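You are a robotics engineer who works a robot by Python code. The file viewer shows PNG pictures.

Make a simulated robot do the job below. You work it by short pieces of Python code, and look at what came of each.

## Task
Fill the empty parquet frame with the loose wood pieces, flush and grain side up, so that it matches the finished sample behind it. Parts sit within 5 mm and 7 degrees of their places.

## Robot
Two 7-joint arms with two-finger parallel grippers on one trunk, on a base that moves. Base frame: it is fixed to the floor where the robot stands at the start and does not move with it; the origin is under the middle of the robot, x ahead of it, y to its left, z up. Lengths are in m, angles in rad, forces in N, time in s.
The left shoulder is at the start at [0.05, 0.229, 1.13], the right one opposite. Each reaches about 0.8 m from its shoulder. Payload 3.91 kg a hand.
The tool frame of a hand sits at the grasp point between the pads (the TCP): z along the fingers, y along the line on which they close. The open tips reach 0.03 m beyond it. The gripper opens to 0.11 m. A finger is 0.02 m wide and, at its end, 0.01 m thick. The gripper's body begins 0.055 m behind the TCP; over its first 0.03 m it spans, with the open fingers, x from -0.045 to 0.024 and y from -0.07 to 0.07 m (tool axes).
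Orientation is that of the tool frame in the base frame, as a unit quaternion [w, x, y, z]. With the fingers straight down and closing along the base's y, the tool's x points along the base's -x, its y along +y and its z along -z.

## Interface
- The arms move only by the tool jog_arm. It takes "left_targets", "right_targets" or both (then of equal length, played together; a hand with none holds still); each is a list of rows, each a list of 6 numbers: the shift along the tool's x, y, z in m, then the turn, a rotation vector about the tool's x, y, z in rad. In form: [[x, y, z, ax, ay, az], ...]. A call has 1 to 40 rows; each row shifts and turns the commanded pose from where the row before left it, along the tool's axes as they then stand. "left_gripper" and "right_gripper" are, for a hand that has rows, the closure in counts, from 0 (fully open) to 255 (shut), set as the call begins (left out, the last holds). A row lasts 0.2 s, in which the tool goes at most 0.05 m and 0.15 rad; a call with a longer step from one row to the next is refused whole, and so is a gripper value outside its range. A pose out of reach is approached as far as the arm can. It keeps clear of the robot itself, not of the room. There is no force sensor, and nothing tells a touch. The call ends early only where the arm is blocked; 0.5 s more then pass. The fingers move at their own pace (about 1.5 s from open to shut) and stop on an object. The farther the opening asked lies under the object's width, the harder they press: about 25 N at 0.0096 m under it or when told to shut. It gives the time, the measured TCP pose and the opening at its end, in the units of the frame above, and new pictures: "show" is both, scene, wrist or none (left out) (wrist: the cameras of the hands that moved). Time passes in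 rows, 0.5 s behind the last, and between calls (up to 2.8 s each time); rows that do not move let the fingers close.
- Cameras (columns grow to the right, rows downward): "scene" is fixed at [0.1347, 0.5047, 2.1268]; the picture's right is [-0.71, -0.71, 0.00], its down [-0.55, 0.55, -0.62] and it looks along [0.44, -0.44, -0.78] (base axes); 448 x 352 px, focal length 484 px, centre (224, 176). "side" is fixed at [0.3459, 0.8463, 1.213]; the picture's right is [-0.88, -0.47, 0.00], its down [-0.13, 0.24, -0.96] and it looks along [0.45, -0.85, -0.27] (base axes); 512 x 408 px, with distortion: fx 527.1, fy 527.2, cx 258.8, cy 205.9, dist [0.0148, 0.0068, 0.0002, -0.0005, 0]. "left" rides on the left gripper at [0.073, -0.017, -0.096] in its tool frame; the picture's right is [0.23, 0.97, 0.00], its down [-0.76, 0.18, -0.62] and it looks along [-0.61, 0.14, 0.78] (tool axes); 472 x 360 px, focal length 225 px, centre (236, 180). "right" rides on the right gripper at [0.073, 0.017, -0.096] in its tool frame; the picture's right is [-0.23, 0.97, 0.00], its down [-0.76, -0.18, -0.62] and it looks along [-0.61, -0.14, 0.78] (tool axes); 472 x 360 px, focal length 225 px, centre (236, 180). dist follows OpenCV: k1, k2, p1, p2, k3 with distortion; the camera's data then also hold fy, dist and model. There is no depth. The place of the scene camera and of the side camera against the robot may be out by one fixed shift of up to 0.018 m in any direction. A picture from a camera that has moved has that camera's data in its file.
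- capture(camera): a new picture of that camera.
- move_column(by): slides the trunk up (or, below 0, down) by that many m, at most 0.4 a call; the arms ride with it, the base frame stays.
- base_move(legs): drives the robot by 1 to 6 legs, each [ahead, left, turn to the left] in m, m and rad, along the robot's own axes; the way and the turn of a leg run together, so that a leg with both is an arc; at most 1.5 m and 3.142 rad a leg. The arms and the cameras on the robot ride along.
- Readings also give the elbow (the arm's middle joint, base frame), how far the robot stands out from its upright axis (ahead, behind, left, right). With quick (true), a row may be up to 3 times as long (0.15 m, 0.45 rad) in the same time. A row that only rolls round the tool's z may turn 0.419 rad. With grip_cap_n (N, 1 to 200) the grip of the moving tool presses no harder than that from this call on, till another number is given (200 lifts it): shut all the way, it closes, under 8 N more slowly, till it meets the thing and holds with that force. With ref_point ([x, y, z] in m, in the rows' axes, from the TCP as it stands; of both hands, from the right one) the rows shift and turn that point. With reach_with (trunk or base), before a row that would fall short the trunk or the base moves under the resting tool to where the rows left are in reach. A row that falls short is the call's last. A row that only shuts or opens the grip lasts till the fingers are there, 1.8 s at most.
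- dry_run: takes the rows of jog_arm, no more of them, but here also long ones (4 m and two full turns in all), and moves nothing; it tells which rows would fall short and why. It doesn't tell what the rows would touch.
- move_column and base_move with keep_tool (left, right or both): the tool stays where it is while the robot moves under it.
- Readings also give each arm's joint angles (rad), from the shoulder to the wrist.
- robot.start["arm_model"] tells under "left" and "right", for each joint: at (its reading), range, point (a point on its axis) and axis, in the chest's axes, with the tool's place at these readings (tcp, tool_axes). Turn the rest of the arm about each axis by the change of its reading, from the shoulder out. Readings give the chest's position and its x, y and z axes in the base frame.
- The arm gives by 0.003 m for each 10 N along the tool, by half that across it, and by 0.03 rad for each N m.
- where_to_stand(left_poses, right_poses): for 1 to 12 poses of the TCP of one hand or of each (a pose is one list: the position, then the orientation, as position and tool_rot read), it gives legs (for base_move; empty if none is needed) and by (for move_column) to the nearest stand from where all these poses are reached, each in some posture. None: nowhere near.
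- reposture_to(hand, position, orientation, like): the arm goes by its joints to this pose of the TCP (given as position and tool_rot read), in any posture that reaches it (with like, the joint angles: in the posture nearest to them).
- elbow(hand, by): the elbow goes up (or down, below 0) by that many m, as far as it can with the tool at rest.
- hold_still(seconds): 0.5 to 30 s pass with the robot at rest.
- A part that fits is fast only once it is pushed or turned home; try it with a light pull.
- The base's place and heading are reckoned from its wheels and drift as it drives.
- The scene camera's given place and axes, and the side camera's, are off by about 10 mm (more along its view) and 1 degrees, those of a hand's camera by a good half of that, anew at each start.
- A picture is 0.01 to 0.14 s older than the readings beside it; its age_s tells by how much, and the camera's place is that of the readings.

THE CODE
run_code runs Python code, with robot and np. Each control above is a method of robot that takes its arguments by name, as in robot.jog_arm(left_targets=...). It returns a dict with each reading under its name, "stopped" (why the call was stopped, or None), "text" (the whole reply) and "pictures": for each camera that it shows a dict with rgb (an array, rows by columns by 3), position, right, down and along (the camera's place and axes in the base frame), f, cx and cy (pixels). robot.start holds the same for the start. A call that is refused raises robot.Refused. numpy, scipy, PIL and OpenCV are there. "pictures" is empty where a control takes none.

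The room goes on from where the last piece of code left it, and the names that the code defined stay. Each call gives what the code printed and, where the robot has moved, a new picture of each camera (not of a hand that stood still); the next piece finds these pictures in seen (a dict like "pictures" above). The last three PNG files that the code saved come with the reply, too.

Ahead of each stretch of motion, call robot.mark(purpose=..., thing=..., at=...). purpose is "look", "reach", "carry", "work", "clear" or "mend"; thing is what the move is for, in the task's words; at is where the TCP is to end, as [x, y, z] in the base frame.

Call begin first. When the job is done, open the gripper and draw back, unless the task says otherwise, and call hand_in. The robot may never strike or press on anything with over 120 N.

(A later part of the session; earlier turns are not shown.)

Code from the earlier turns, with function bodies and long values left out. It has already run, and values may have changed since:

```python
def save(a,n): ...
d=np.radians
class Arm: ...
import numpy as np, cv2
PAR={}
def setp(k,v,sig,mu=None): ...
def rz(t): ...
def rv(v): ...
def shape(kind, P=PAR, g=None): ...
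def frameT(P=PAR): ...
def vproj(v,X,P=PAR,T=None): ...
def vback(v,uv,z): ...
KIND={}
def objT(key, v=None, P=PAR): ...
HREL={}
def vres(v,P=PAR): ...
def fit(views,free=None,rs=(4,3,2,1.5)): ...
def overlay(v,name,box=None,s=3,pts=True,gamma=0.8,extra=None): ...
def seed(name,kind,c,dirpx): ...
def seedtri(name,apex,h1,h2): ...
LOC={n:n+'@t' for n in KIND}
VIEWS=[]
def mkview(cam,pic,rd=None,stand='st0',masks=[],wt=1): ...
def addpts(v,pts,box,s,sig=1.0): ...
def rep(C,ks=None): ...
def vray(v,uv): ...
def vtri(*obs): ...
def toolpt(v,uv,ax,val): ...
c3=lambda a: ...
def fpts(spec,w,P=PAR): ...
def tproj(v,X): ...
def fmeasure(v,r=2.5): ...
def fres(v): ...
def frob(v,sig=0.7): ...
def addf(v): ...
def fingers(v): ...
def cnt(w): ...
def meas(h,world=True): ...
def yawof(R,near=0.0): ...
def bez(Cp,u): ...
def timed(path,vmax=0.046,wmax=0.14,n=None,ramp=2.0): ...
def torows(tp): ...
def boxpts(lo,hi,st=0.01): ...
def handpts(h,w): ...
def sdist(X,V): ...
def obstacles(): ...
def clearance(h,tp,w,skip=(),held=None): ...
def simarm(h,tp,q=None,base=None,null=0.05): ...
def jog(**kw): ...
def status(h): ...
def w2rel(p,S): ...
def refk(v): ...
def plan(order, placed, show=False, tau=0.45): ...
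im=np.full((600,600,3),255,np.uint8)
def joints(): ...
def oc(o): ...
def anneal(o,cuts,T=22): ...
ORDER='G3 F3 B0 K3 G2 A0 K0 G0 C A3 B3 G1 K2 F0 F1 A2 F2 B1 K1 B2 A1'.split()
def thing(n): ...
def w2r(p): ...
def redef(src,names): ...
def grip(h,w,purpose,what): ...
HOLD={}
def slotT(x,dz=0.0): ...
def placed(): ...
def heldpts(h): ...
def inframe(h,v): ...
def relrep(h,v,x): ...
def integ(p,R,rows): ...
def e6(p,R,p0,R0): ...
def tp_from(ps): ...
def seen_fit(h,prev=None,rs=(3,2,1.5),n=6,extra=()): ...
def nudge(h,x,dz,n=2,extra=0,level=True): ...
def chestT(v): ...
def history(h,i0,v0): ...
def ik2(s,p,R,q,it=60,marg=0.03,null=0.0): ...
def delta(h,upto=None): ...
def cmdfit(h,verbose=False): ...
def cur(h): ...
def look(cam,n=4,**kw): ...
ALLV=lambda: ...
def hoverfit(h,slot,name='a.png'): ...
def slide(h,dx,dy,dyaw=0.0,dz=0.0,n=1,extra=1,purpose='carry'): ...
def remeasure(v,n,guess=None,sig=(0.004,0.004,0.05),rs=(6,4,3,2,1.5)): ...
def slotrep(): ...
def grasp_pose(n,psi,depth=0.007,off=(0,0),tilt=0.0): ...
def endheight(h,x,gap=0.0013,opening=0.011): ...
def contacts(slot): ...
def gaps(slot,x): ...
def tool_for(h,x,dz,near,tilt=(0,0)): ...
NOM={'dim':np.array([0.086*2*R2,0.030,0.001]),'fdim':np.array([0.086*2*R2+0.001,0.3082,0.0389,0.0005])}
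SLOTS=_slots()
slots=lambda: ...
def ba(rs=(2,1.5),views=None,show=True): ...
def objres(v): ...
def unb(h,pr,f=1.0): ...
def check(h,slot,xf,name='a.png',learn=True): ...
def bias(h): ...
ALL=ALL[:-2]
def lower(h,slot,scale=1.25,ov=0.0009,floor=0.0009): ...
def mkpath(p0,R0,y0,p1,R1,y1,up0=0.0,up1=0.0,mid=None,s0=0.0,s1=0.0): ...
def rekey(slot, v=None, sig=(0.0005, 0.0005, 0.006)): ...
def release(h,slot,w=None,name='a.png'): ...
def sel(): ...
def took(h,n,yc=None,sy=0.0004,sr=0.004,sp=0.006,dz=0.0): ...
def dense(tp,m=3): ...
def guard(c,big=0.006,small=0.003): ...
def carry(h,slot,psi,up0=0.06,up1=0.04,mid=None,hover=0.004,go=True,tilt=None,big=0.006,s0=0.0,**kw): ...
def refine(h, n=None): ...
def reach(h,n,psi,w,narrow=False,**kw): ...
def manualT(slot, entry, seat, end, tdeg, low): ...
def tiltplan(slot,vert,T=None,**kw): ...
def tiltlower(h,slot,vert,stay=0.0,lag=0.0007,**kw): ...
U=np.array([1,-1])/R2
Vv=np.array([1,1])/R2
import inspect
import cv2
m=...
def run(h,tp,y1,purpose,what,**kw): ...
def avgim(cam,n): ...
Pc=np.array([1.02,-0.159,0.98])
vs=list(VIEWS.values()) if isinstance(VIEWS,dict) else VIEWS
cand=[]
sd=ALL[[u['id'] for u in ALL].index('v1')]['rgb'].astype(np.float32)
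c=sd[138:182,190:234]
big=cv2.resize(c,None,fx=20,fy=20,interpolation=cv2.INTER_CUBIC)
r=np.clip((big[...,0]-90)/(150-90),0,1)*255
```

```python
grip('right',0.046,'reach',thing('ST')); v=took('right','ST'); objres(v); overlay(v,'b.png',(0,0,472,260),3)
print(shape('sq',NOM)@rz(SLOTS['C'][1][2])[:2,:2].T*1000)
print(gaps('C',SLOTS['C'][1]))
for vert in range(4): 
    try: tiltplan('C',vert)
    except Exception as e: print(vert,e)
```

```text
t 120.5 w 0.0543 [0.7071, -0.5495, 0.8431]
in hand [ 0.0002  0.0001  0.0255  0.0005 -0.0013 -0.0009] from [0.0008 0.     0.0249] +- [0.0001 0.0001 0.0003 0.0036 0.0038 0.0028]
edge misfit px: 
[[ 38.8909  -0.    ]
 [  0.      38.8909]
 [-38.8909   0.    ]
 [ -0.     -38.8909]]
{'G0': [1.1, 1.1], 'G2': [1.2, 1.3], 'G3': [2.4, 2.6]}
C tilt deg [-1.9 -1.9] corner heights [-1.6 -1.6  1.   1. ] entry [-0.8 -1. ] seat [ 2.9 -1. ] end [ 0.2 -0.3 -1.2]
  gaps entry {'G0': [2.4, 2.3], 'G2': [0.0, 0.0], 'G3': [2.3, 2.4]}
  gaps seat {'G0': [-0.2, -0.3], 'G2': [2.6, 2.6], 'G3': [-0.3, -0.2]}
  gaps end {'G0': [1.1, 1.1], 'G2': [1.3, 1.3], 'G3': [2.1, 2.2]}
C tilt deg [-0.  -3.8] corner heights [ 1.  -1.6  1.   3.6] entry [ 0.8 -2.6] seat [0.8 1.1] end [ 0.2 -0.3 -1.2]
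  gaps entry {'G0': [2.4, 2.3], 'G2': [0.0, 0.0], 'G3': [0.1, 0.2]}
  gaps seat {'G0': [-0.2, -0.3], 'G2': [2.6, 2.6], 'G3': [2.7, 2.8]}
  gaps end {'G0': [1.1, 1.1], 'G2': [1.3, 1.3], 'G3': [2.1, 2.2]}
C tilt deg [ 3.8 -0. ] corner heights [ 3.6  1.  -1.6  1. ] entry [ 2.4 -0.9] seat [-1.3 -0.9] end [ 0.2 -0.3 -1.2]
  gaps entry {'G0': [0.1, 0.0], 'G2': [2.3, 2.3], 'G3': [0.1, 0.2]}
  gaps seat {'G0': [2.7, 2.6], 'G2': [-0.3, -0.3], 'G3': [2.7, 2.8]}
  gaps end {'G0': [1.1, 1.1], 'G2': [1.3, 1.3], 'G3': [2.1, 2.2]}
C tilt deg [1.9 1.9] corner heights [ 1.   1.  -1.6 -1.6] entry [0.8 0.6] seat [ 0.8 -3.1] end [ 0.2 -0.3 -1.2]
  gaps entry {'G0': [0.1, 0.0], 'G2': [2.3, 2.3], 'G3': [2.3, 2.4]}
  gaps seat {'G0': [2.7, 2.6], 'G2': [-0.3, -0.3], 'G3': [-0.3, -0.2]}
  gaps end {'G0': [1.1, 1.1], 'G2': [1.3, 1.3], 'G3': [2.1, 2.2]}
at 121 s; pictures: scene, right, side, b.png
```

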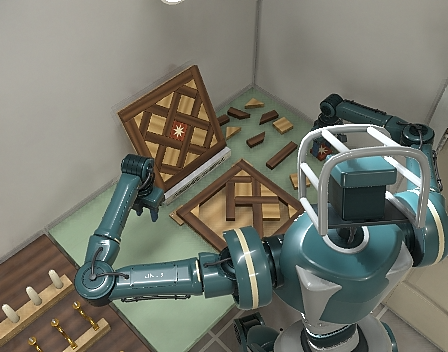

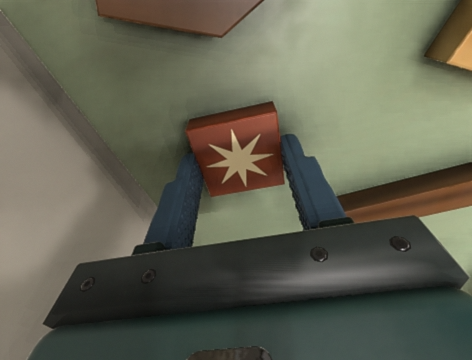

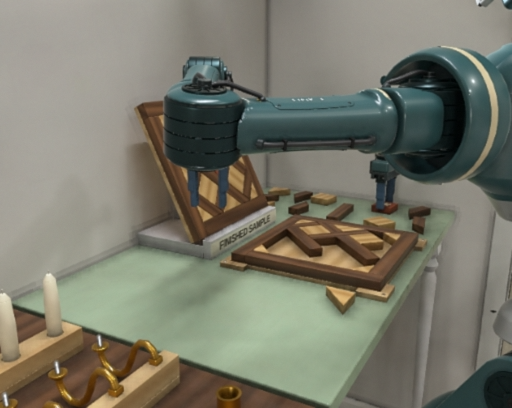

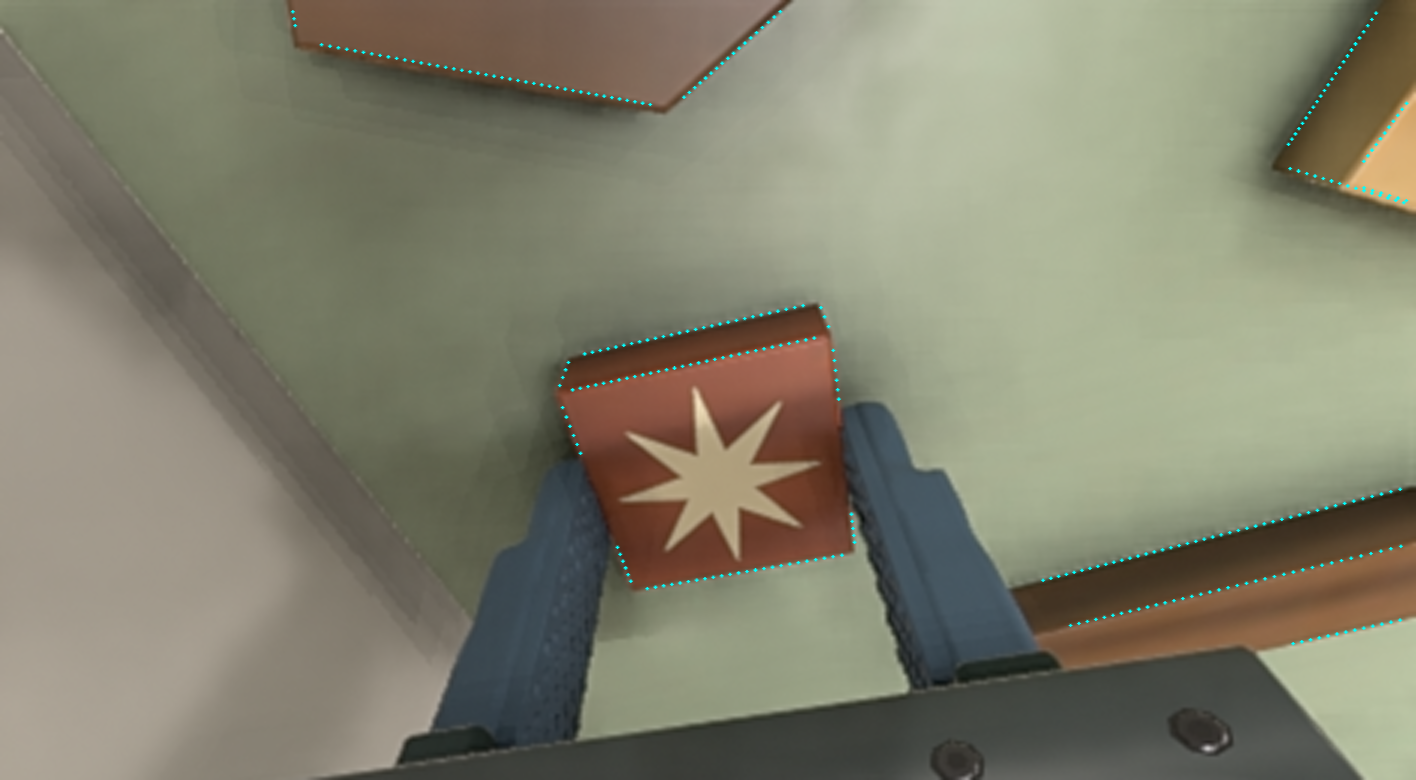

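```python
def uv(a,b,y=0.0): return np.r_[a*U[:2]+b*Vv[:2],y]
T=manualT('C',uv(-0.9,1.3,-1),uv(1.2,-0.9,-1),uv(1.0,-0.1,-1),2.7*Vv[:2],1.6)
tp=carry('right','C',d(45),tilt=0,T=T,go=False); print(np.round(tp[0][::2],3)); print(np.round(simarm('right',tp)[[0,len(tp[0])//2,-1]],2))
r=carry('right','C',d(45),tilt=0,T=T)
if r is not None and not r['stopped']:
    v=hoverfit('right','C'); refine('right'); relrep('right',v,T['x1']); print(gaps('C',inframe('right',v)[0])); objres(v)
```

```text
corner heights [ 1.   1.  -1.6 -1.6]
   x1 {'G0': [-0.2, -0.3], 'G2': [2.6, 2.6], 'G3': [3.3, 3.5]}
   x2 {'G0': [2.0, 1.9], 'G2': [0.4, 0.4], 'G3': [1.2, 1.4]}
   xf {'G0': [1.2, 1.1], 'G2': [1.2, 1.2], 'G3': [1.4, 1.6]}
yaw [-6.7248 44.814 ] {'L2': (0.0097, 36), 'L3': (0.0097, 36), 'L1': (0.0118, 36)}
[[ 0.706 -0.547  0.844]
 [ 0.707 -0.538  0.877]
 [ 0.709 -0.461  0.899]
 [ 0.711 -0.379  0.906]
 [ 0.714 -0.297  0.909]
 [ 0.716 -0.215  0.908]
 [ 0.718 -0.159  0.886]]
[[ 1.45  0.54 -1.69  1.1   1.57 -1.36  0.14  0.    0.41 -0.53  1.1 ]
 [ 1.53  0.37 -1.63  1.55  1.53 -1.48  0.28  0.    0.46 -0.5   1.12]
 [ 1.48 -0.04 -1.68  1.48  1.48 -1.41  0.21  0.    0.53 -0.4   1.1 ]]
yaw [-6.7248 44.814 ] {'L2': (0.0097, 36), 'L3': (0.0097, 36), 'L1': (0.0118, 36)}
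13 rows; err [-1.3  0.5  1.7] [-7.8 -1.4  1.1] w 0.0543 q [1.515, -0.051, -1.714, 1.477, 1.517, -1.388, 0.211] el [0.535, -0.4021, 1.1115] cz 1.1316
in hand [ 0.0003 -0.0001  0.0253  0.0009 -0.002   0.    ] res held 0.29 rest 0.26
[[-0.4  1.2  0.4 -6.2  1.  -1.5]]
G3 [ 0.6 -1.3 -5.4]; F3 [ 0.4 -0.5  0.9]; B0 [ 0.5 -0.4 -1.5]; K3 [ 0.9 -1.5 -6.7]; G2 [ 0.9 -1.2 -3.1]; A0 [ 0.6 -0.6  4.8]; K0 [ 0.1 -1.5  2.6]; G0 [ 0.4 -0.4  0.7]
piece off target mm/mrad [-1.79  0.94 -0.82] above floor 24.61 tilt [-32.5 -27. ]
{'G0': [0.3, 0.2], 'G2': [2.0, 2.1], 'G3': [5.3, 5.5]}
edge misfit px: G3 10 0.75; F3 57 0.20; B0 36 0.39; K3 46 0.31; G2 169 0.21; G0 29 0.20
at 124 s; pictures: scene, right, side, a.png
```

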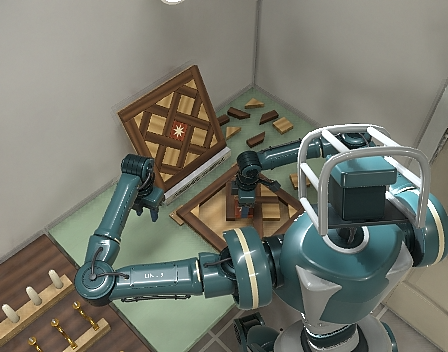

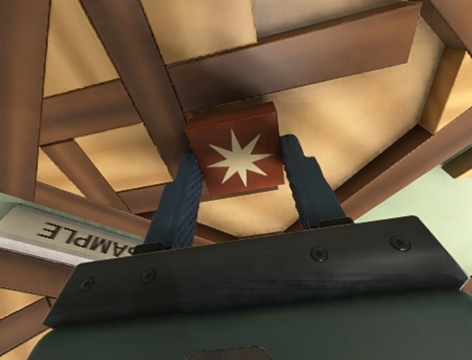

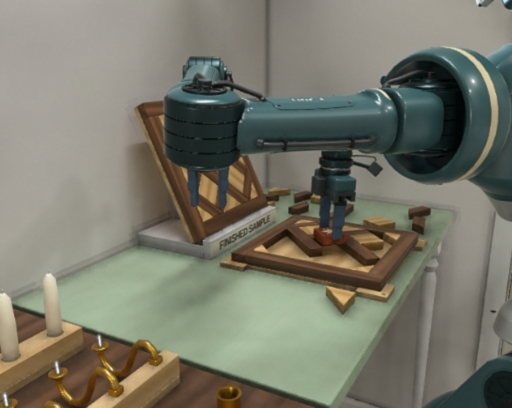

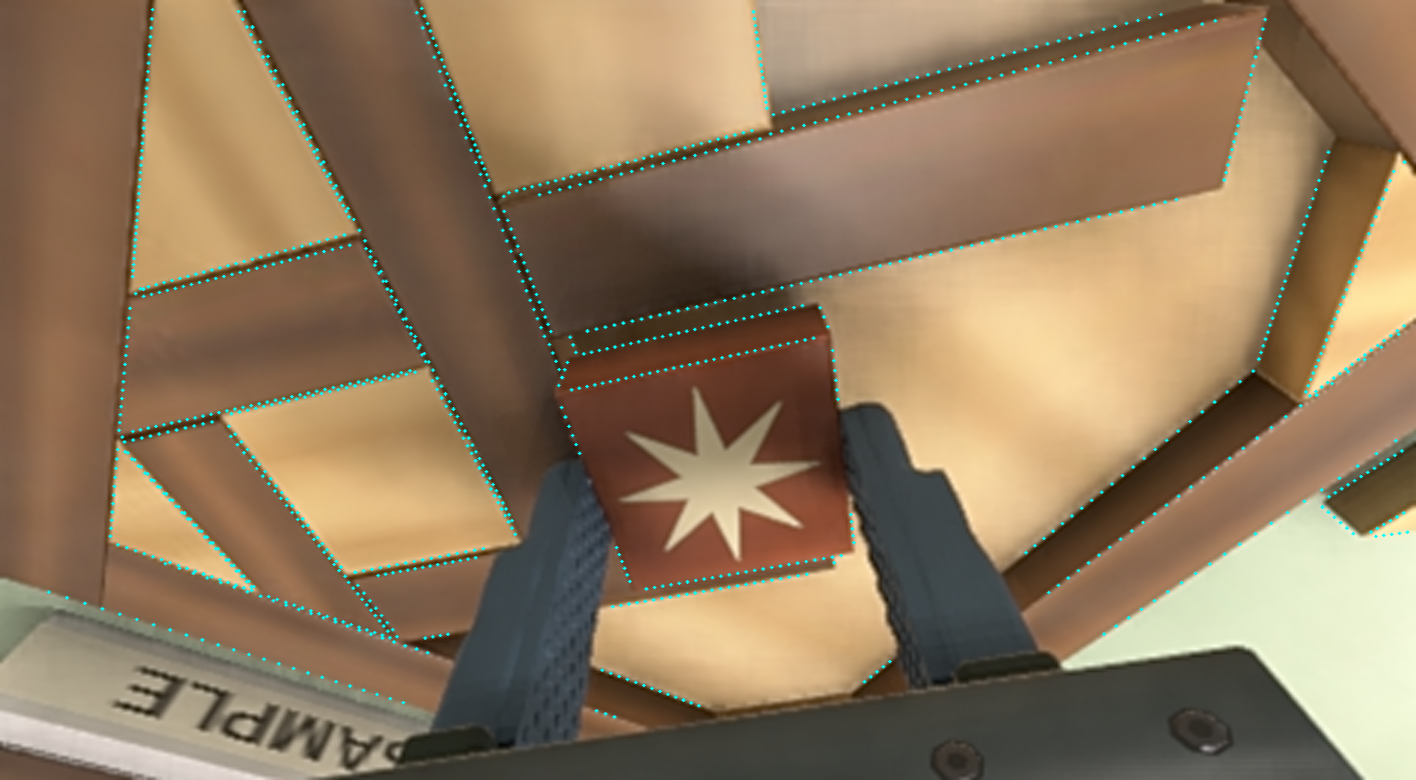

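```python
ba((2,1.5),views=sel()); v=ALL[-1]; slotrep(); relrep('right',v,T['x1']); print(gaps('C',inframe('right',v)[0]),PAR[LOC['ST']]); cmdfit('right',4); objres(v)
for u in ALL[-4:]: print(u['id'],np.round(PAR[u['id']]*1000,1))
```

```text
ch [0.0001 0.0005 0.0005 0.0004] +- [0.     0.0001 0.0001 0.    ]
dim [0.2421 0.0297 0.0007] +- [0.0002 0.0001 0.0001]
z [0.8003 0.0185 0.0093] +- [0.0004 0.0001 0.0001]
fdim [0.2439 0.3076 0.0394 0.0004] +- [0.0001 0.0002 0.0001 0.0001]
fz [0.] +- [0.0001]
frame [ 0.7189 -0.159  -0.0013] +- [0.0003 0.0003 0.0009]
cam_left [-0.0032 -0.0036 -0.0009 -0.0011 -0.0067  0.0022 -0.0031  0.0004 -0.6327 -0.6522] +- [0.0001 0.0001 0.0003 0.0007 0.0004 0.0004 0.0008 0.0005 0.1182 0.1561]
cam_right [ 0.0077 -0.0026 -0.0032  0.0039  0.0109 -0.0028 -0.0022  0.0028 -0.6981 -0.4289] +- [0.0002 0.0001 0.0003 0.001  0.0007 0.0006 0.0012 0.0008 0.1537 0.1735]
st1b [-0.0014  0.0005  0.002   0.0005] +- [0.0003 0.0004 0.0008 0.0003]
[('v68', 0.37), ('v69', 0.36), ('v70', 0.37), ('v71', 0.29), ('v72', 0.16), ('v73', 0.16), ('v74', 0.15), ('v75', 0.23)] 29
G3 [ 0.5 -1.3 -4.9]; F3 [ 0.2 -0.5  2.6]; B0 [ 0.4 -0.4 -1.4]; K3 [ 0.6 -1.6 -6.9]; G2 [ 0.8 -1.2 -4. ]; A0 [ 0.6 -0.5  5.8]; K0 [-0.1 -1.5  2.4]; G0 [ 0.2 -0.4  1. ]
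piece off target mm/mrad [-2.    0.93 -1.31] above floor 24.64 tilt [-33.1 -27. ]
{'G0': [0.4, 0.2], 'G2': [2.0, 2.1], 'G3': [5.4, 5.5]} [ 0.0004 -0.      0.0252  0.001  -0.0021  0.0006]
[[-0.   0.  -0.4 -3.1  0.3 -2.7]
 [ 0.4 -1.1 -0.2  2.6 -0.5 -2.1]
 [-0.4  0.9  0.5 -5.9  1.2 -1.1]]
edge misfit px: G3 10 0.73; F3 56 0.19; B0 36 0.54; K3 46 0.48; G2 169 0.18; G0 29 0.17
v72 [ 0.4 -0.3 -0.5  0.   0.3  1.1]
v73 [-0.2  0.6  0.1  0.2  0.   0.3]
v74 [-0.   0.2  0.   0.2  0.2  0.1]
v75 [-0.4  0.6 -0.7  0.3  0.5 -0.7]
at 124 s; pictures: none, as the robot has not moved
```

```python
T=manualT('C',uv(-0.6,1.4,-1.5),uv(1.0,-0.9,-1.5),uv(1.0,-0.2,-1.5),2.7*Vv[:2],1.6)
xf=tiltlower('right','C',0,T=T); e=check('right','C',xf)
```

```text
corner heights [ 1.   1.  -1.6 -1.6]
   x1 {'G0': [-0.5, -0.6], 'G2': [2.8, 3.0], 'G3': [3.0, 3.2]}
   x2 {'G0': [1.8, 1.7], 'G2': [0.5, 0.7], 'G3': [1.4, 1.6]}
   xf {'G0': [1.1, 1.0], 'G2': [1.2, 1.4], 'G3': [1.4, 1.6]}
end height 0.0077
10 rows; err [-0.2 -0.1 -0.6] [-0.7 -3.4 -3.4] w 0.0543 q [1.485, -0.079, -1.74, 1.414, 1.51, -1.4, 0.185] el [0.5355, -0.3914, 1.1021] cz 1.1316
res held 0.22 rest 0.37
piece off target mm/mrad [ 0.65  0.4  -6.24] above floor 6.85 tilt [-0.8  2.4]
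[[ 0.3  0.4 -0.2 -1.8 -0.6 -5. ]]
{'G0': [0.5, 0.1], 'G2': [2.1, 1.9], 'G3': [1.4, 1.2]}
at 126 s; pictures: scene, right, side, a.png
```

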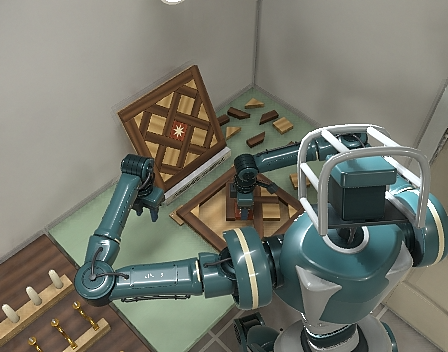

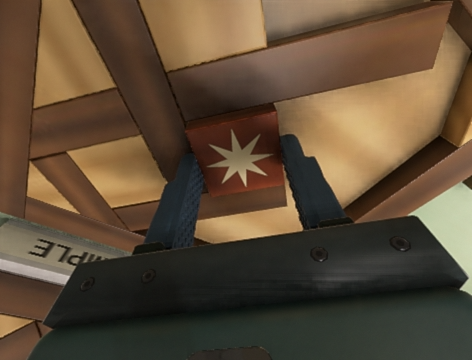

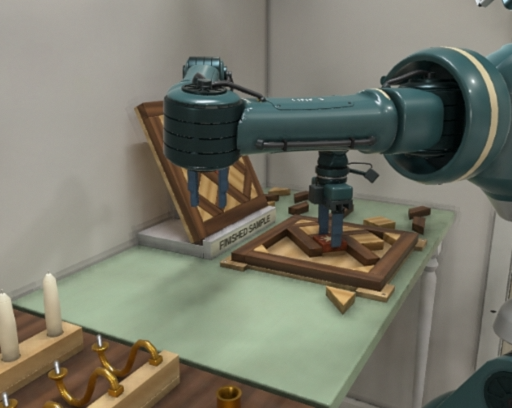

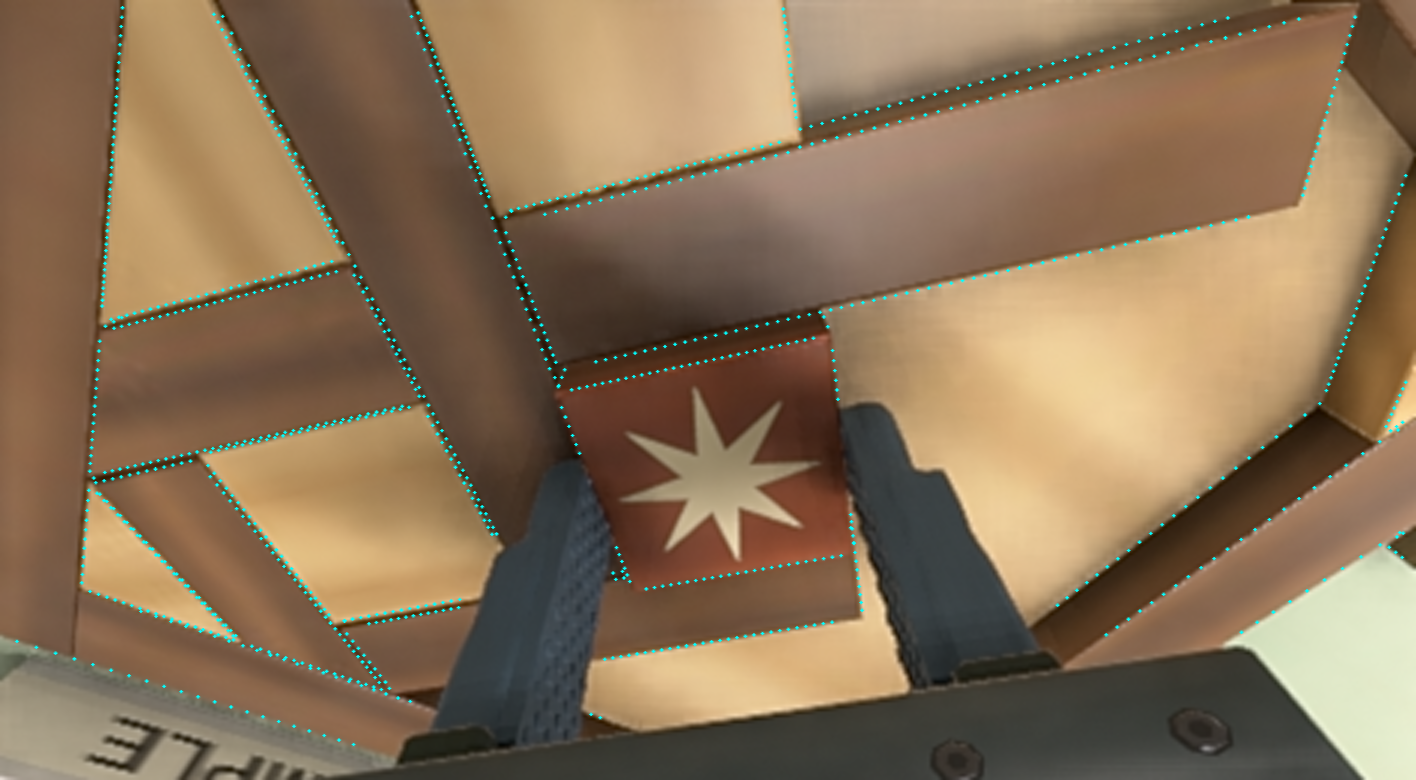

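```python
v=release('right','C')
```

```text
t 126.5 w 0.0643 [0.7207, -0.1609, 0.8601]
C moved on release [ 0.05 -0.61  7.74]
edge misfit px: G3 5 0.43; F3 65 0.34; B0 42 0.20; K3 21 0.44; G2 147 0.15; G0 42 0.06; C 50 0.21
G3 [ 0.6 -1.4 -6.4]; F3 [ 0.2 -0.5  2.6]; B0 [ 0.4 -0.4 -1.4]; K3 [ 0.6 -1.6 -6.9]; G2 [ 0.3 -2.  -7.5]; A0 [ 0.6 -0.5  5.8]; K0 [-0.1 -1.5  2.4]; G0 [ 0.2 -0.3 -0.9]; C [ 1.3 -1.1 -0. ]
at 127 s; pictures: scene, right, side, a.png
```

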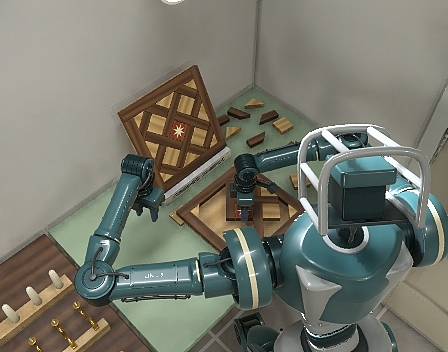

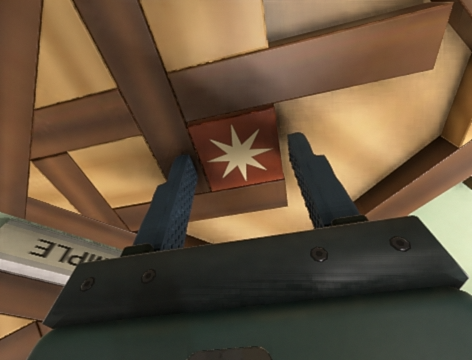

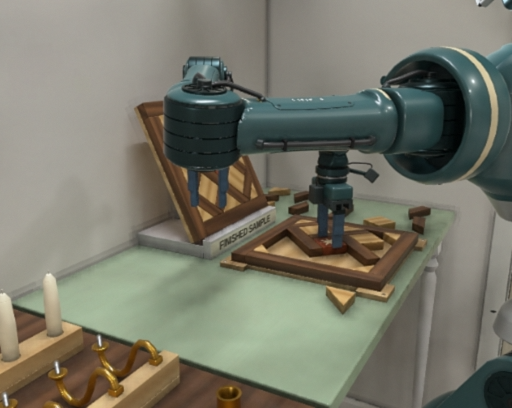

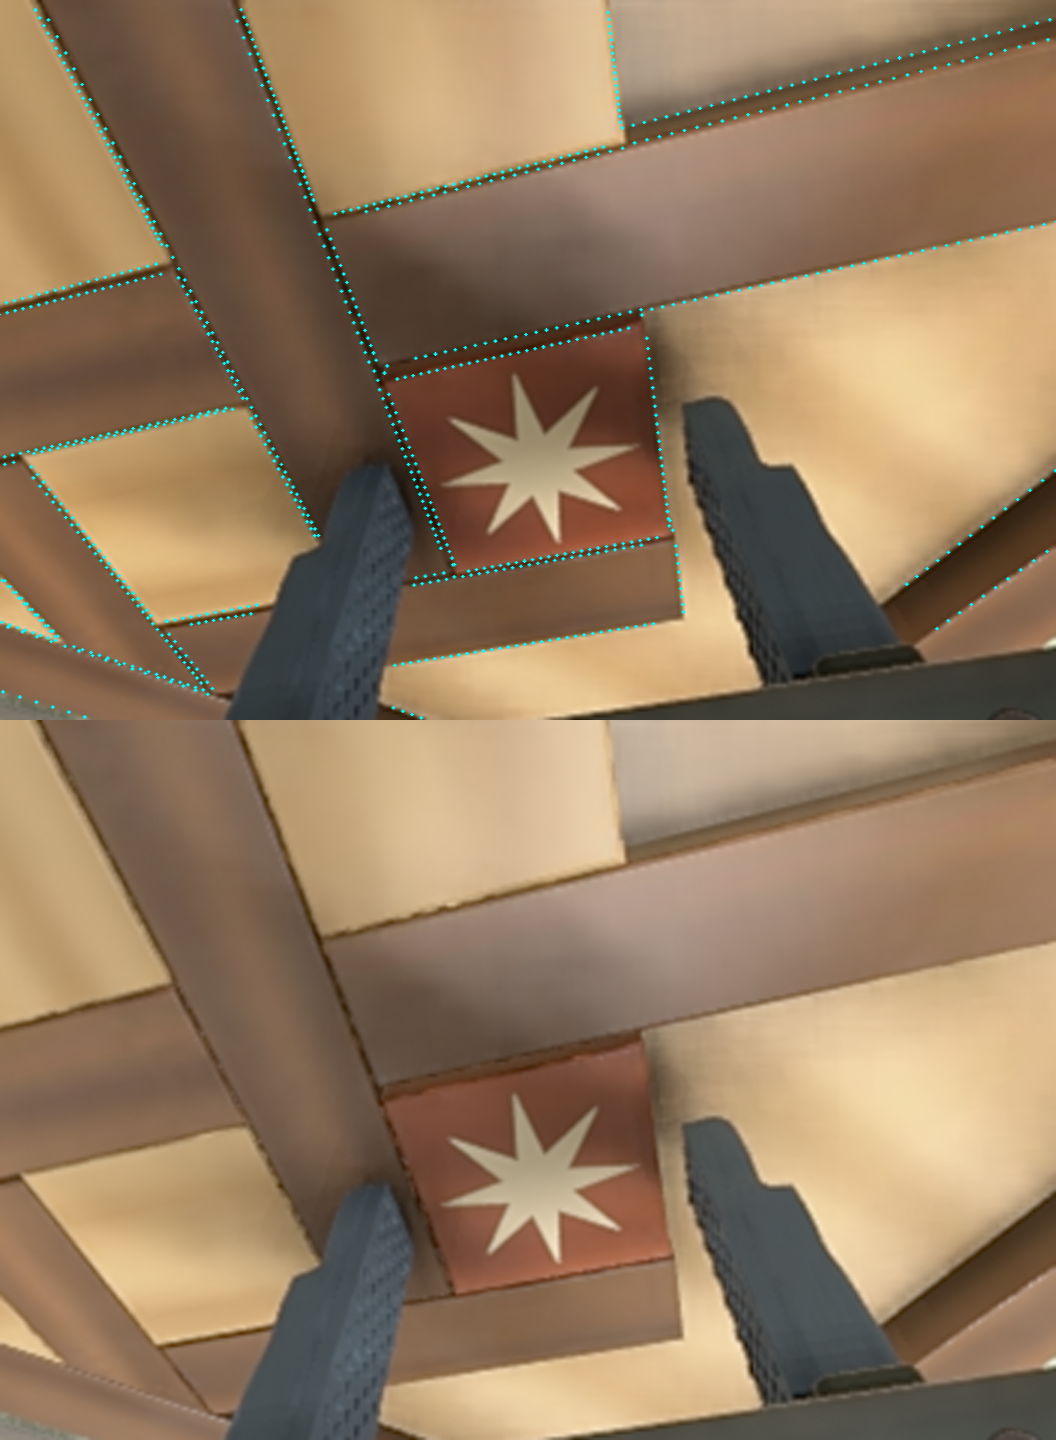

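```python
v=ALL[-1]; remeasure(v,'Q2',sig=(0.001,0.001,0.01),rs=(2.5,1.5)); objres(v); slotrep()
out,_=plan(ORDER,placed()); print({k:round(float(out[k][2]),2) for k in out})
for s in('A3','B3'):
    print(s,SLOTS[s],np.round((shape('short',NOM)@rz(SLOTS[s][1][2])[:2,:2].T+SLOTS[s][1][:2])*1000,1).tolist(),gaps(s,SLOTS[s][1]))
    print([(c['o'],np.round(c['n'],2).tolist(),np.round(c['r']).tolist()) for c in contacts(s)])
print(shape('short',NOM)*1000)
```

```text
Q2 moved [-0.12  0.1  -2.15] +- [0.2  0.23 7.27]
edge misfit px: G3 5 0.41; F3 65 0.34; B0 42 0.20; K3 21 0.45; G2 147 0.15; G0 42 0.05; C 50 0.22
G3 [ 0.6 -1.4 -6.4]; F3 [ 0.2 -0.5  2.6]; B0 [ 0.4 -0.4 -1.4]; K3 [ 0.5 -1.5 -9.1]; G2 [ 0.3 -2.  -7.5]; A0 [ 0.6 -0.5  5.8]; K0 [-0.1 -1.5  2.4]; G0 [ 0.2 -0.3 -0.9]; C [ 1.3 -1.1 -0. ]
{'A3': 0.49, 'B3': 0.64, 'G1': 1.45, 'K2': 2.1, 'F0': 1.86, 'F1': 1.99, 'A2': 1.59, 'F2': 1.09, 'B1': 1.35, 'K1': 1.38, 'B2': 1.52, 'A1': 1.28}
A3 ('short', array([-0.0912, -0.0912,  2.3562])) [[-100.4, -61.5], [-120.9, -82.0], [-81.8, -121.1], [-40.8, -121.1]] {'G3': [0.6, 0.4], 'K3': [0.5, 0.0], 'F3': [1.5, 1.5], 'w2': [1.2, 1.2], 'w3': [1.0, 1.0], 'w6': [1.0, 1.0]}
[('G3', [0.71, 0.71], [31.0, -9.0]), ('G3', [0.71, 0.71], [51.0, -29.0]), ('K3', [0.71, 0.71], [-8.0, 30.0]), ('K3', [0.71, 0.71], [30.0, -8.0]), ('F3', [0.71, 0.71], [50.0, -30.0]), ('F3', [0.71, 0.71], [52.0, -31.0]), ('w2', [-1.0, 0.0], [-30.0, 9.0]), ('w2', [-1.0, 0.0], [-30.0, 9.0]), ('w3', [0.0, -1.0], [9.0, -30.0]), ('w3', [0.0, -1.0], [50.0, -30.0]), ('w6', [-0.71, -0.71], [-30.0, 9.0]), ('w6', [-0.71, -0.71], [9.0, -30.0])]
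B3 ('short', array([-0.0912, -0.0304,  0.7854])) [[-61.5, -21.2], [-82.0, -0.7], [-121.1, -39.8], [-121.1, -80.8]] {'G2': [-0.1, -0.3], 'K3': [2.6, 2.1], 'w2': [1.0, 1.0], 'w6': [1.7, 1.7]}
[('G2', [0.71, 0.71], [10.0, 30.0]), ('G2', [0.71, 0.71], [30.0, 10.0]), ('K3', [0.71, -0.71], [30.0, 8.0]), ('K3', [0.71, -0.71], [-8.0, -30.0]), ('w2', [-1.0, -0.0], [-30.0, -9.0]), ('w2', [-1.0, -0.0], [-30.0, -50.0]), ('w6', [-0.71, -0.71], [-29.0, -51.0]), ('w6', [-0.71, -0.71], [-30.0, -50.0])]
[[ 27.5    -14.5   ]
 [ 27.5     14.5   ]
 [-27.7929  14.5   ]
 [-56.7929 -14.5   ]]
at 127 s; pictures: none, as the robot has not moved
```

```python
for n,psi,tl in(('S7',62,0),('S7',62,-8),('S6',99,0)):
    tp=reach('right',n,d(psi),None,off=(-0.004,0),tilt=d(tl),go=False); q=simarm('right',tp); print(n,psi,len(tp[0]),np.round(q[-1],2),'min elbow y',q[:,9].min())
    X=handpts(0.064) if True else None
    X=np.vstack(X) if isinstance(X,(list,tuple)) else X
    W=X@tp[1][-1].as_matrix().T+tp[0][-1]; print('  min y',W[:,1].min())
O=obstacles(); print({k:np.round([O[k].min(0),O[k].max(0)],3).tolist() for k in O if k in('wallx','wally','panel','stand')} if isinstance(O,dict) else type(O))
```

```text
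yaw [44.814  62.0201] {'S7': (0.0165, 28)}
S7 62 14 [ 1.41  0.86 -1.65  1.54  1.47 -1.37 -0.93  0.    0.32 -0.57  1.1 ] min elbow y -0.5725277370308185
Traceback (most recent call last):
  File "code101", line 3, in <module>
    X=handpts(0.064) if True else None
      ~~~~~~~^^^^^^^
TypeError: handpts() missing 1 required positional argument: 'w'
at 127 s; pictures: none, as the robot has not moved
```

```python
for n,psi,tl in(('S7',62,0),('S7',62,-8),('S6',99,0),('S6',-81,0),('S7',-118,0)):
    tp=reach('right',n,d(psi),None,off=(-0.004,0),tilt=d(tl),go=False); q=simarm('right',tp); print(n,psi,len(tp[0]),np.round(q[-1],2),'min elbow y',q[:,9].min())
    X=handpts('right',0.064); X=np.vstack(X) if isinstance(X,(list,tuple)) else X
    W=X@tp[1][-1].as_matrix().T+tp[0][-1]; print('  min y',W[:,1].min())
O=obstacles(); print({k:np.round([O[k].min(0),O[k].max(0)],3).tolist() for k in O if k in('wallx','wally','panel','stand')} if isinstance(O,dict) else type(O))
```

```text
yaw [44.814  62.0201] {'S7': (0.0165, 28)}
S7 62 14 [ 1.41  0.86 -1.65  1.54  1.47 -1.37 -0.93  0.    0.32 -0.57  1.1 ] min elbow y -0.5725277370308185
  min y -0.6348120379670739
yaw [44.814  62.0201] {'S7': (0.0156, 27)}
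S7 62 14 [ 1.47  0.79 -1.73  1.55  1.39 -1.43 -0.83  0.    0.34 -0.57  1.1 ] min elbow y -0.5679988042196121
  min y -0.6202535317631636
yaw [44.814  99.1843] {'S6': (0.0151, 25), 'Q4': (0.0169, 25)}
S6 99 13 [ 1.44  0.83 -1.72  1.89  1.41 -1.36 -1.19  0.    0.33 -0.57  1.1 ] min elbow y -0.5708503038823558
  min y -0.5396835467989469
yaw [ 44.814  -80.8157] {'S6': (0.0155, 46), 'Q4': (0.0164, 45)}
S6 -81 20 [ 1.41  0.83 -1.68  1.89  1.39 -1.39  1.94  0.    0.33 -0.57  1.09] min elbow y -0.5706484843177084
  min y -0.4900764054036119
yaw [  44.814  -117.9799] {'S7': (0.0157, 60)}
S7 -118 25 [ 1.38  0.86 -1.6   1.54  1.45 -1.39  2.21  0.    0.32 -0.57  1.09] min elbow y -0.5725029559127507
  min y -0.611934286610923
{'panel': [[0.951, -0.316, 0.828], [1.117, -0.002, 1.123]], 'stand': [[0.926, -0.314, 0.8], [1.14, -0.004, 0.84]]}
at 127 s; pictures: none, as the robot has not moved
```

```python
u=[x for x in ALL if x['id']=='v73'][0]
for px in [(0,10),(73,100),(147,190),(0,25),(130,200)]:
    print(px,np.round(np.array(vback(u,np.array([px],float),0.8003)).ravel(),3))
X=handpts('right',0.064); X=np.vstack(X) if isinstance(X,(list,tuple)) else X
m=X[:,0]>0.05; print(X[m].min(0),X[m].max(0))
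im=robot.capture(camera='side')['pictures']['side']['rgb']; save(cv2.resize(im[130:260,290:420],None,fx=7,fy=7,interpolation=cv2.INTER_CUBIC),'a.png')
```

```text
Traceback (most recent call last):
  File "code103", line 3, in <module>
    print(px,np.round(np.array(vback(u,np.array([px],float),0.8003)).ravel(),3))
                               ~~~~~^^^^^^^^^^^^^^^^^^^^^^^^^^^^^^^
IndexError: index 1 is out of bounds for axis 0 with size 1
at 127 s; pictures: none, as the robot has not moved
```

```python
for px in [(0,10),(73,100),(147,190),(0,25),(130,200)]:
    print(px,np.round(np.array(vback(u,px,0.8003)).ravel(),3))
X=handpts('right',0.064); X=np.vstack(X) if isinstance(X,(list,tuple)) else X
m=X[:,0]>0.05; print(X[m].min(0),X[m].max(0))
im=robot.capture(camera='side')['pictures']['side']['rgb']; save(cv2.resize(im[130:260,290:420],None,fx=7,fy=7,interpolation=cv2.INTER_CUBIC),'a.png')
```

```text
(0, 10) [ 0.593 -0.635  0.8  ]
(73, 100) [ 0.64  -0.635  0.8  ]
(147, 190) [ 0.72  -0.633  0.8  ]
(0, 25) [ 0.597 -0.641  0.8  ]
(130, 200) [ 0.725 -0.653  0.8  ]
[ 0.059 -0.003 -0.125] [ 0.098  0.037 -0.08 ]
at 127 s; pictures: a.png
```

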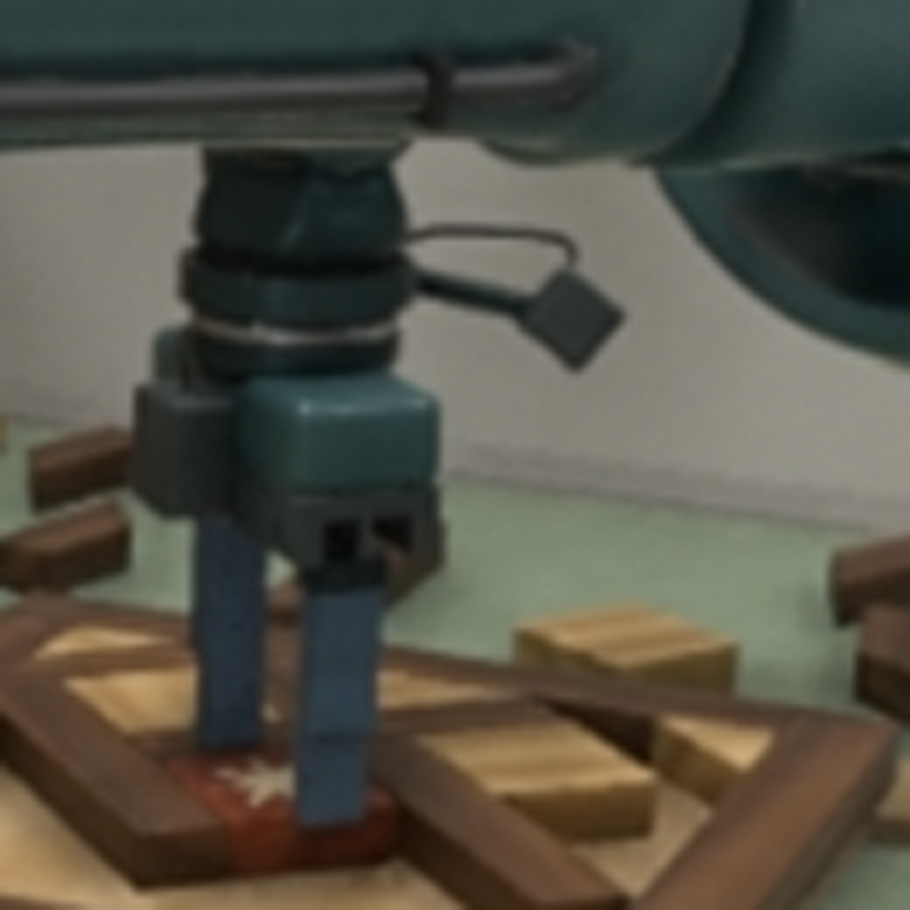

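```python
def pick(h,n,psi,wg,w=None,**kw):
    v=reach(h,n,psi,w,**kw)
    if v is None: return None
    return close(h,n,wg)
def close(h,n,wg):
    # re-measure the piece from close by, then grip it
    v=ALL[-1]; old=LOC[n]; k=n+'@t%d'%len(PAR); setp(k,PAR[old],[0.002,0.002,0.02]); LOC[n]=k; v['objs']=[k if q==old else q for q in v['objs']]
    fit([v],free=lambda q:q in(k,v['id']),rs=(2.5,1.5)); print('piece refit',np.round((PAR[k]-PAR[old])*1000,1))
    grip(h,wg,'reach',thing(n)); v=took(h,n); overlay(v,'b.png',(0,0,472,260),3); print('res %.2f'%np.median(np.abs(vres(v)))); return v
v=pick('right','S7',d(62),0.020,off=(-0.004,0),tilt=d(-4))
```

```text
yaw [44.814  62.0201] {'S7': (0.0162, 27)}
13 rows; err [-1.3 -1.5  0.9] [-4.3 -4.7  0.3] w 0.0643 q [1.511, 0.824, -1.798, 1.548, 1.477, -1.342, -0.876] el [0.3334, -0.5705, 1.1165] cz 1.132
off grasp (tool axes) [ 1.5  0.1 -0.9] [4.8 1.5 0.8] res 0.16
piece refit [-0.6 -0.7 -1.8]
t 130.8 w 0.028 [0.6154, -0.5465, 0.8445]
in hand [ 0.0037  0.0001  0.0263  0.0003 -0.0018  0.0018] from [ 0.0033 -0.      0.0266] +- [0.0003 0.0001 0.0004 0.0039 0.005  0.0034]
res 0.17
at 131 s; pictures: scene, right, side, b.png
```

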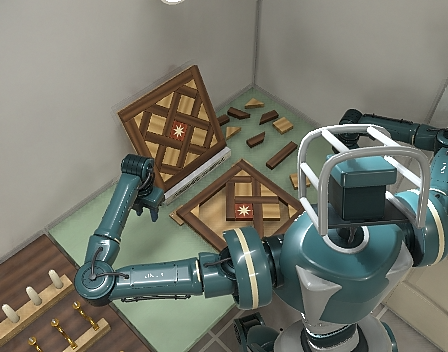

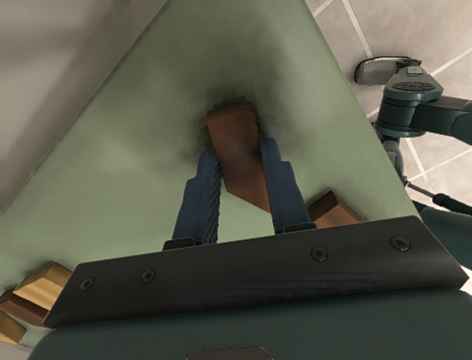

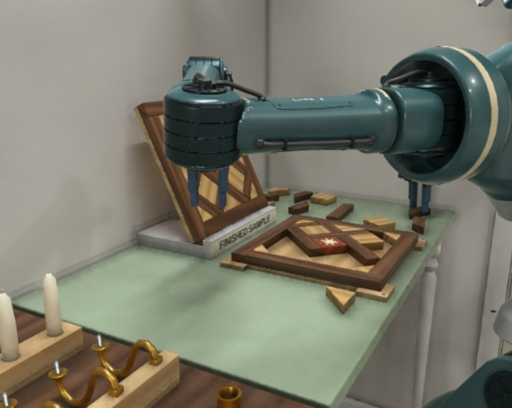

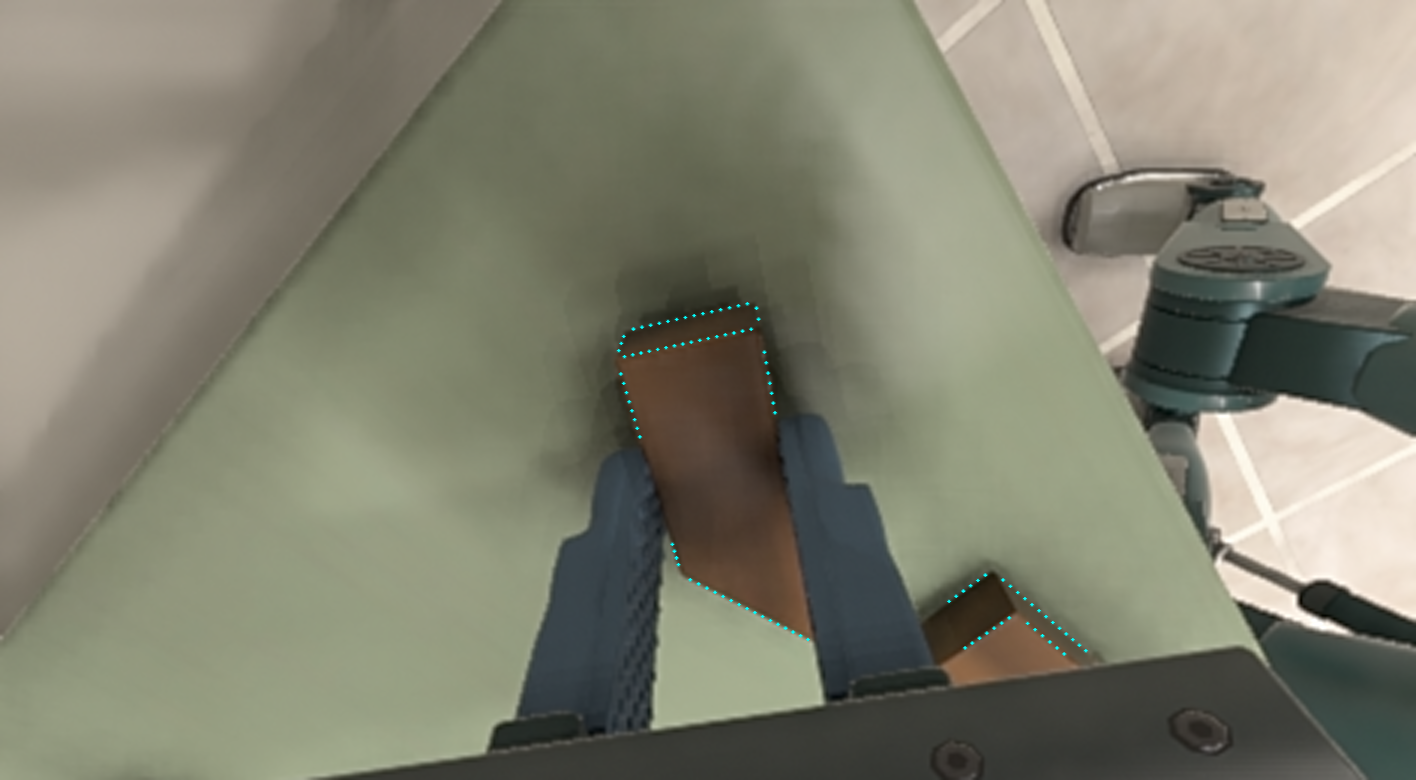

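```python
def bottom(h,v):
    k=LOC[HOLD[h]]; R,t=objT(k,v); Rf,tf=frameT(); R=Rf.T@R; t=Rf.T@(t-tf); b=t-R[:,2]*PAR['z'][1]
    x=np.array([b[0],b[1],np.arctan2(R[1,0],R[0,0])]); V=np.c_[shape(KIND[HOLD[h]],NOM),np.zeros(len(shape(KIND[HOLD[h]],NOM)))]@R.T+b
    return x,np.round((V[:,2]-PAR['z'].sum())*1000,1)
def hrep(h,slot,T,v=None):
    x,hs=bottom(h,v or ALL[-1]); e=x-T['x1']; e[2]=(e[2]+np.pi/4)%(np.pi/2)-np.pi/4
    print('bottom off entry',np.round(e*1000,2),'U,V',np.round([e[:2]@U[:2]*1000,e[:2]@Vv[:2]*1000],2),'corner heights',hs,gaps(slot,x))
T=manualT('A3',uv(-3.8,-2.2),uv(-0.2,0.7),uv(0.0,0.0),-6.8*Vv[:2]-0.5*U[:2],2.5)
p,R,y=tool_for('right',T['x1'],0.0185,d(-45),T['t']); k=LOC['S7']; Rr=rv(PAR[k][3:])@HREL[k]; top=p+R@PAR[k][:3]; bot=top-(R@Rr)[:,2]*PAR['z'][1]; Rf,tf=frameT()
print(T['x1'],Rf.T@(top-tf),Rf.T@(bot-tf),np.degrees(y))
tp=carry('right','A3',d(-45),tilt=0,T=T,go=False); print(np.round(tp[0][::2],3)); print(np.round(simarm('right',tp)[[0,len(tp[0])//2,-1]],2))
X=handpts('right',0.03); X=np.vstack(X) if isinstance(X,(list,tuple)) else X
print([round(float((X@tp[1][i].as_matrix().T+tp[0][i])[:,1].min()),3) for i in range(len(tp[0]))])
```

```text
corner heights [-1.8  1.7  1.2 -2.5]
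   x1 {'G3': [2.8, 2.6], 'K3': [2.7, 2.2], 'F3': [3.7, 3.7], 'w2': [-3.0, -3.0], 'w3': [2.1, 2.1], 'w6': [-1.2, -1.2]}
   x2 {'G3': [-0.1, -0.3], 'K3': [-0.2, -0.7], 'F3': [0.8, 0.8], 'w2': [1.6, 1.6], 'w3': [1.6, 1.6], 'w6': [1.7, 1.7]}
   xf {'G3': [0.6, 0.4], 'K3': [0.5, 0.0], 'F3': [1.5, 1.5], 'w2': [1.2, 1.2], 'w3': [1.0, 1.0], 'w6': [1.0, 1.0]}
[-0.0955 -0.0901  2.3562] [-0.0938 -0.0886  0.8464] [-0.0955 -0.0901  0.8281] -44.94606854299948
yaw [ 62.0201 -44.9461] {'frame3': (0.0099, 48), 'L3': (0.0099, 48), 'T1': (0.0099, 48), 'Q2': (0.0101, 48), 'frame2': (0.0117, 48), 'frame6': (0.012, 48), 'S6': (0.0193, 6)}
[[ 0.615 -0.545  0.845]
 [ 0.615 -0.538  0.878]
 [ 0.618 -0.496  0.897]
 [ 0.62  -0.453  0.904]
 [ 0.622 -0.41   0.908]
 [ 0.625 -0.367  0.91 ]
 [ 0.627 -0.324  0.91 ]
 [ 0.63  -0.281  0.908]
 [ 0.631 -0.25   0.887]]
[[ 1.49  0.82 -1.76  1.55  1.46 -1.36 -0.87  0.    0.33 -0.57  1.11]
 [ 1.57  0.62 -1.68  1.84  1.53 -1.56  0.59  0.    0.39 -0.55  1.13]
 [ 1.56  0.26 -1.77  1.79  1.62 -1.48  1.77  0.    0.48 -0.48  1.12]]
[-0.628, -0.628, -0.619, -0.592, -0.562, -0.53, -0.509, -0.488, -0.465, -0.441, -0.419, -0.403, -0.386, -0.368, -0.349, -0.329, -0.318, -0.318]
at 131 s; pictures: none, as the robot has not moved
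```

```python
r=carry('right','A3',d(-45),tilt=0,T=T)
if r is not None and not r['stopped']:
    v=hoverfit('right','A3'); refine('right'); hrep('right','A3',T); objres(v)
```

```text
yaw [ 62.0201 -44.9461] {'frame3': (0.0099, 48), 'L3': (0.0099, 48), 'T1': (0.0099, 48), 'Q2': (0.0101, 48), 'frame2': (0.0117, 48), 'frame6': (0.012, 48), 'S6': (0.0193, 6)}
17 rows; err [1.3 0.3 0.8] [-1.6  1.6 -1.2] w 0.028 q [1.545, 0.26, -1.754, 1.782, 1.611, -1.494, 1.768] el [0.4808, -0.4822, 1.1214] cz 1.1321
in hand [ 0.0035 -0.      0.0264  0.0007  0.0037 -0.0006] res held 0.43 rest 0.23
[[ 0.6  0.4  0.2 -0.8  1.7 -1.8]]
G3 [ 0.7 -1.2 -7.8]; F3 [ 0.4 -0.3 -0.9]; B0 [ 0.4 -0.5 -0.2]; K3 [ 0.5 -1.4 -9.6]; G2 [ 0.3 -2.  -7.6]; A0 [ 0.6 -0.5  5.8]; K0 [-0.  -1.4  2.4]; G0 [ 0.2 -0.3 -0.6]; C [ 1.3 -1.1  4.4]
bottom off entry [ 0.67  0.39 -1.56] U,V [0.2  0.75] corner heights [4.8 8.3 7.5 3.5] {'G3': [2.2, 2.1], 'K3': [2.0, 1.6], 'F3': [3.3, 3.3], 'w2': [-2.3, -2.3], 'w3': [2.5, 2.4], 'w6': [-0.4, -0.5]}
edge misfit px: G3 7 0.76; K3 71 0.15; G2 81 0.31; K0 13 1.16; G0 17 0.07; C 79 0.10
at 135 s; pictures: scene, right, side, a.png
```

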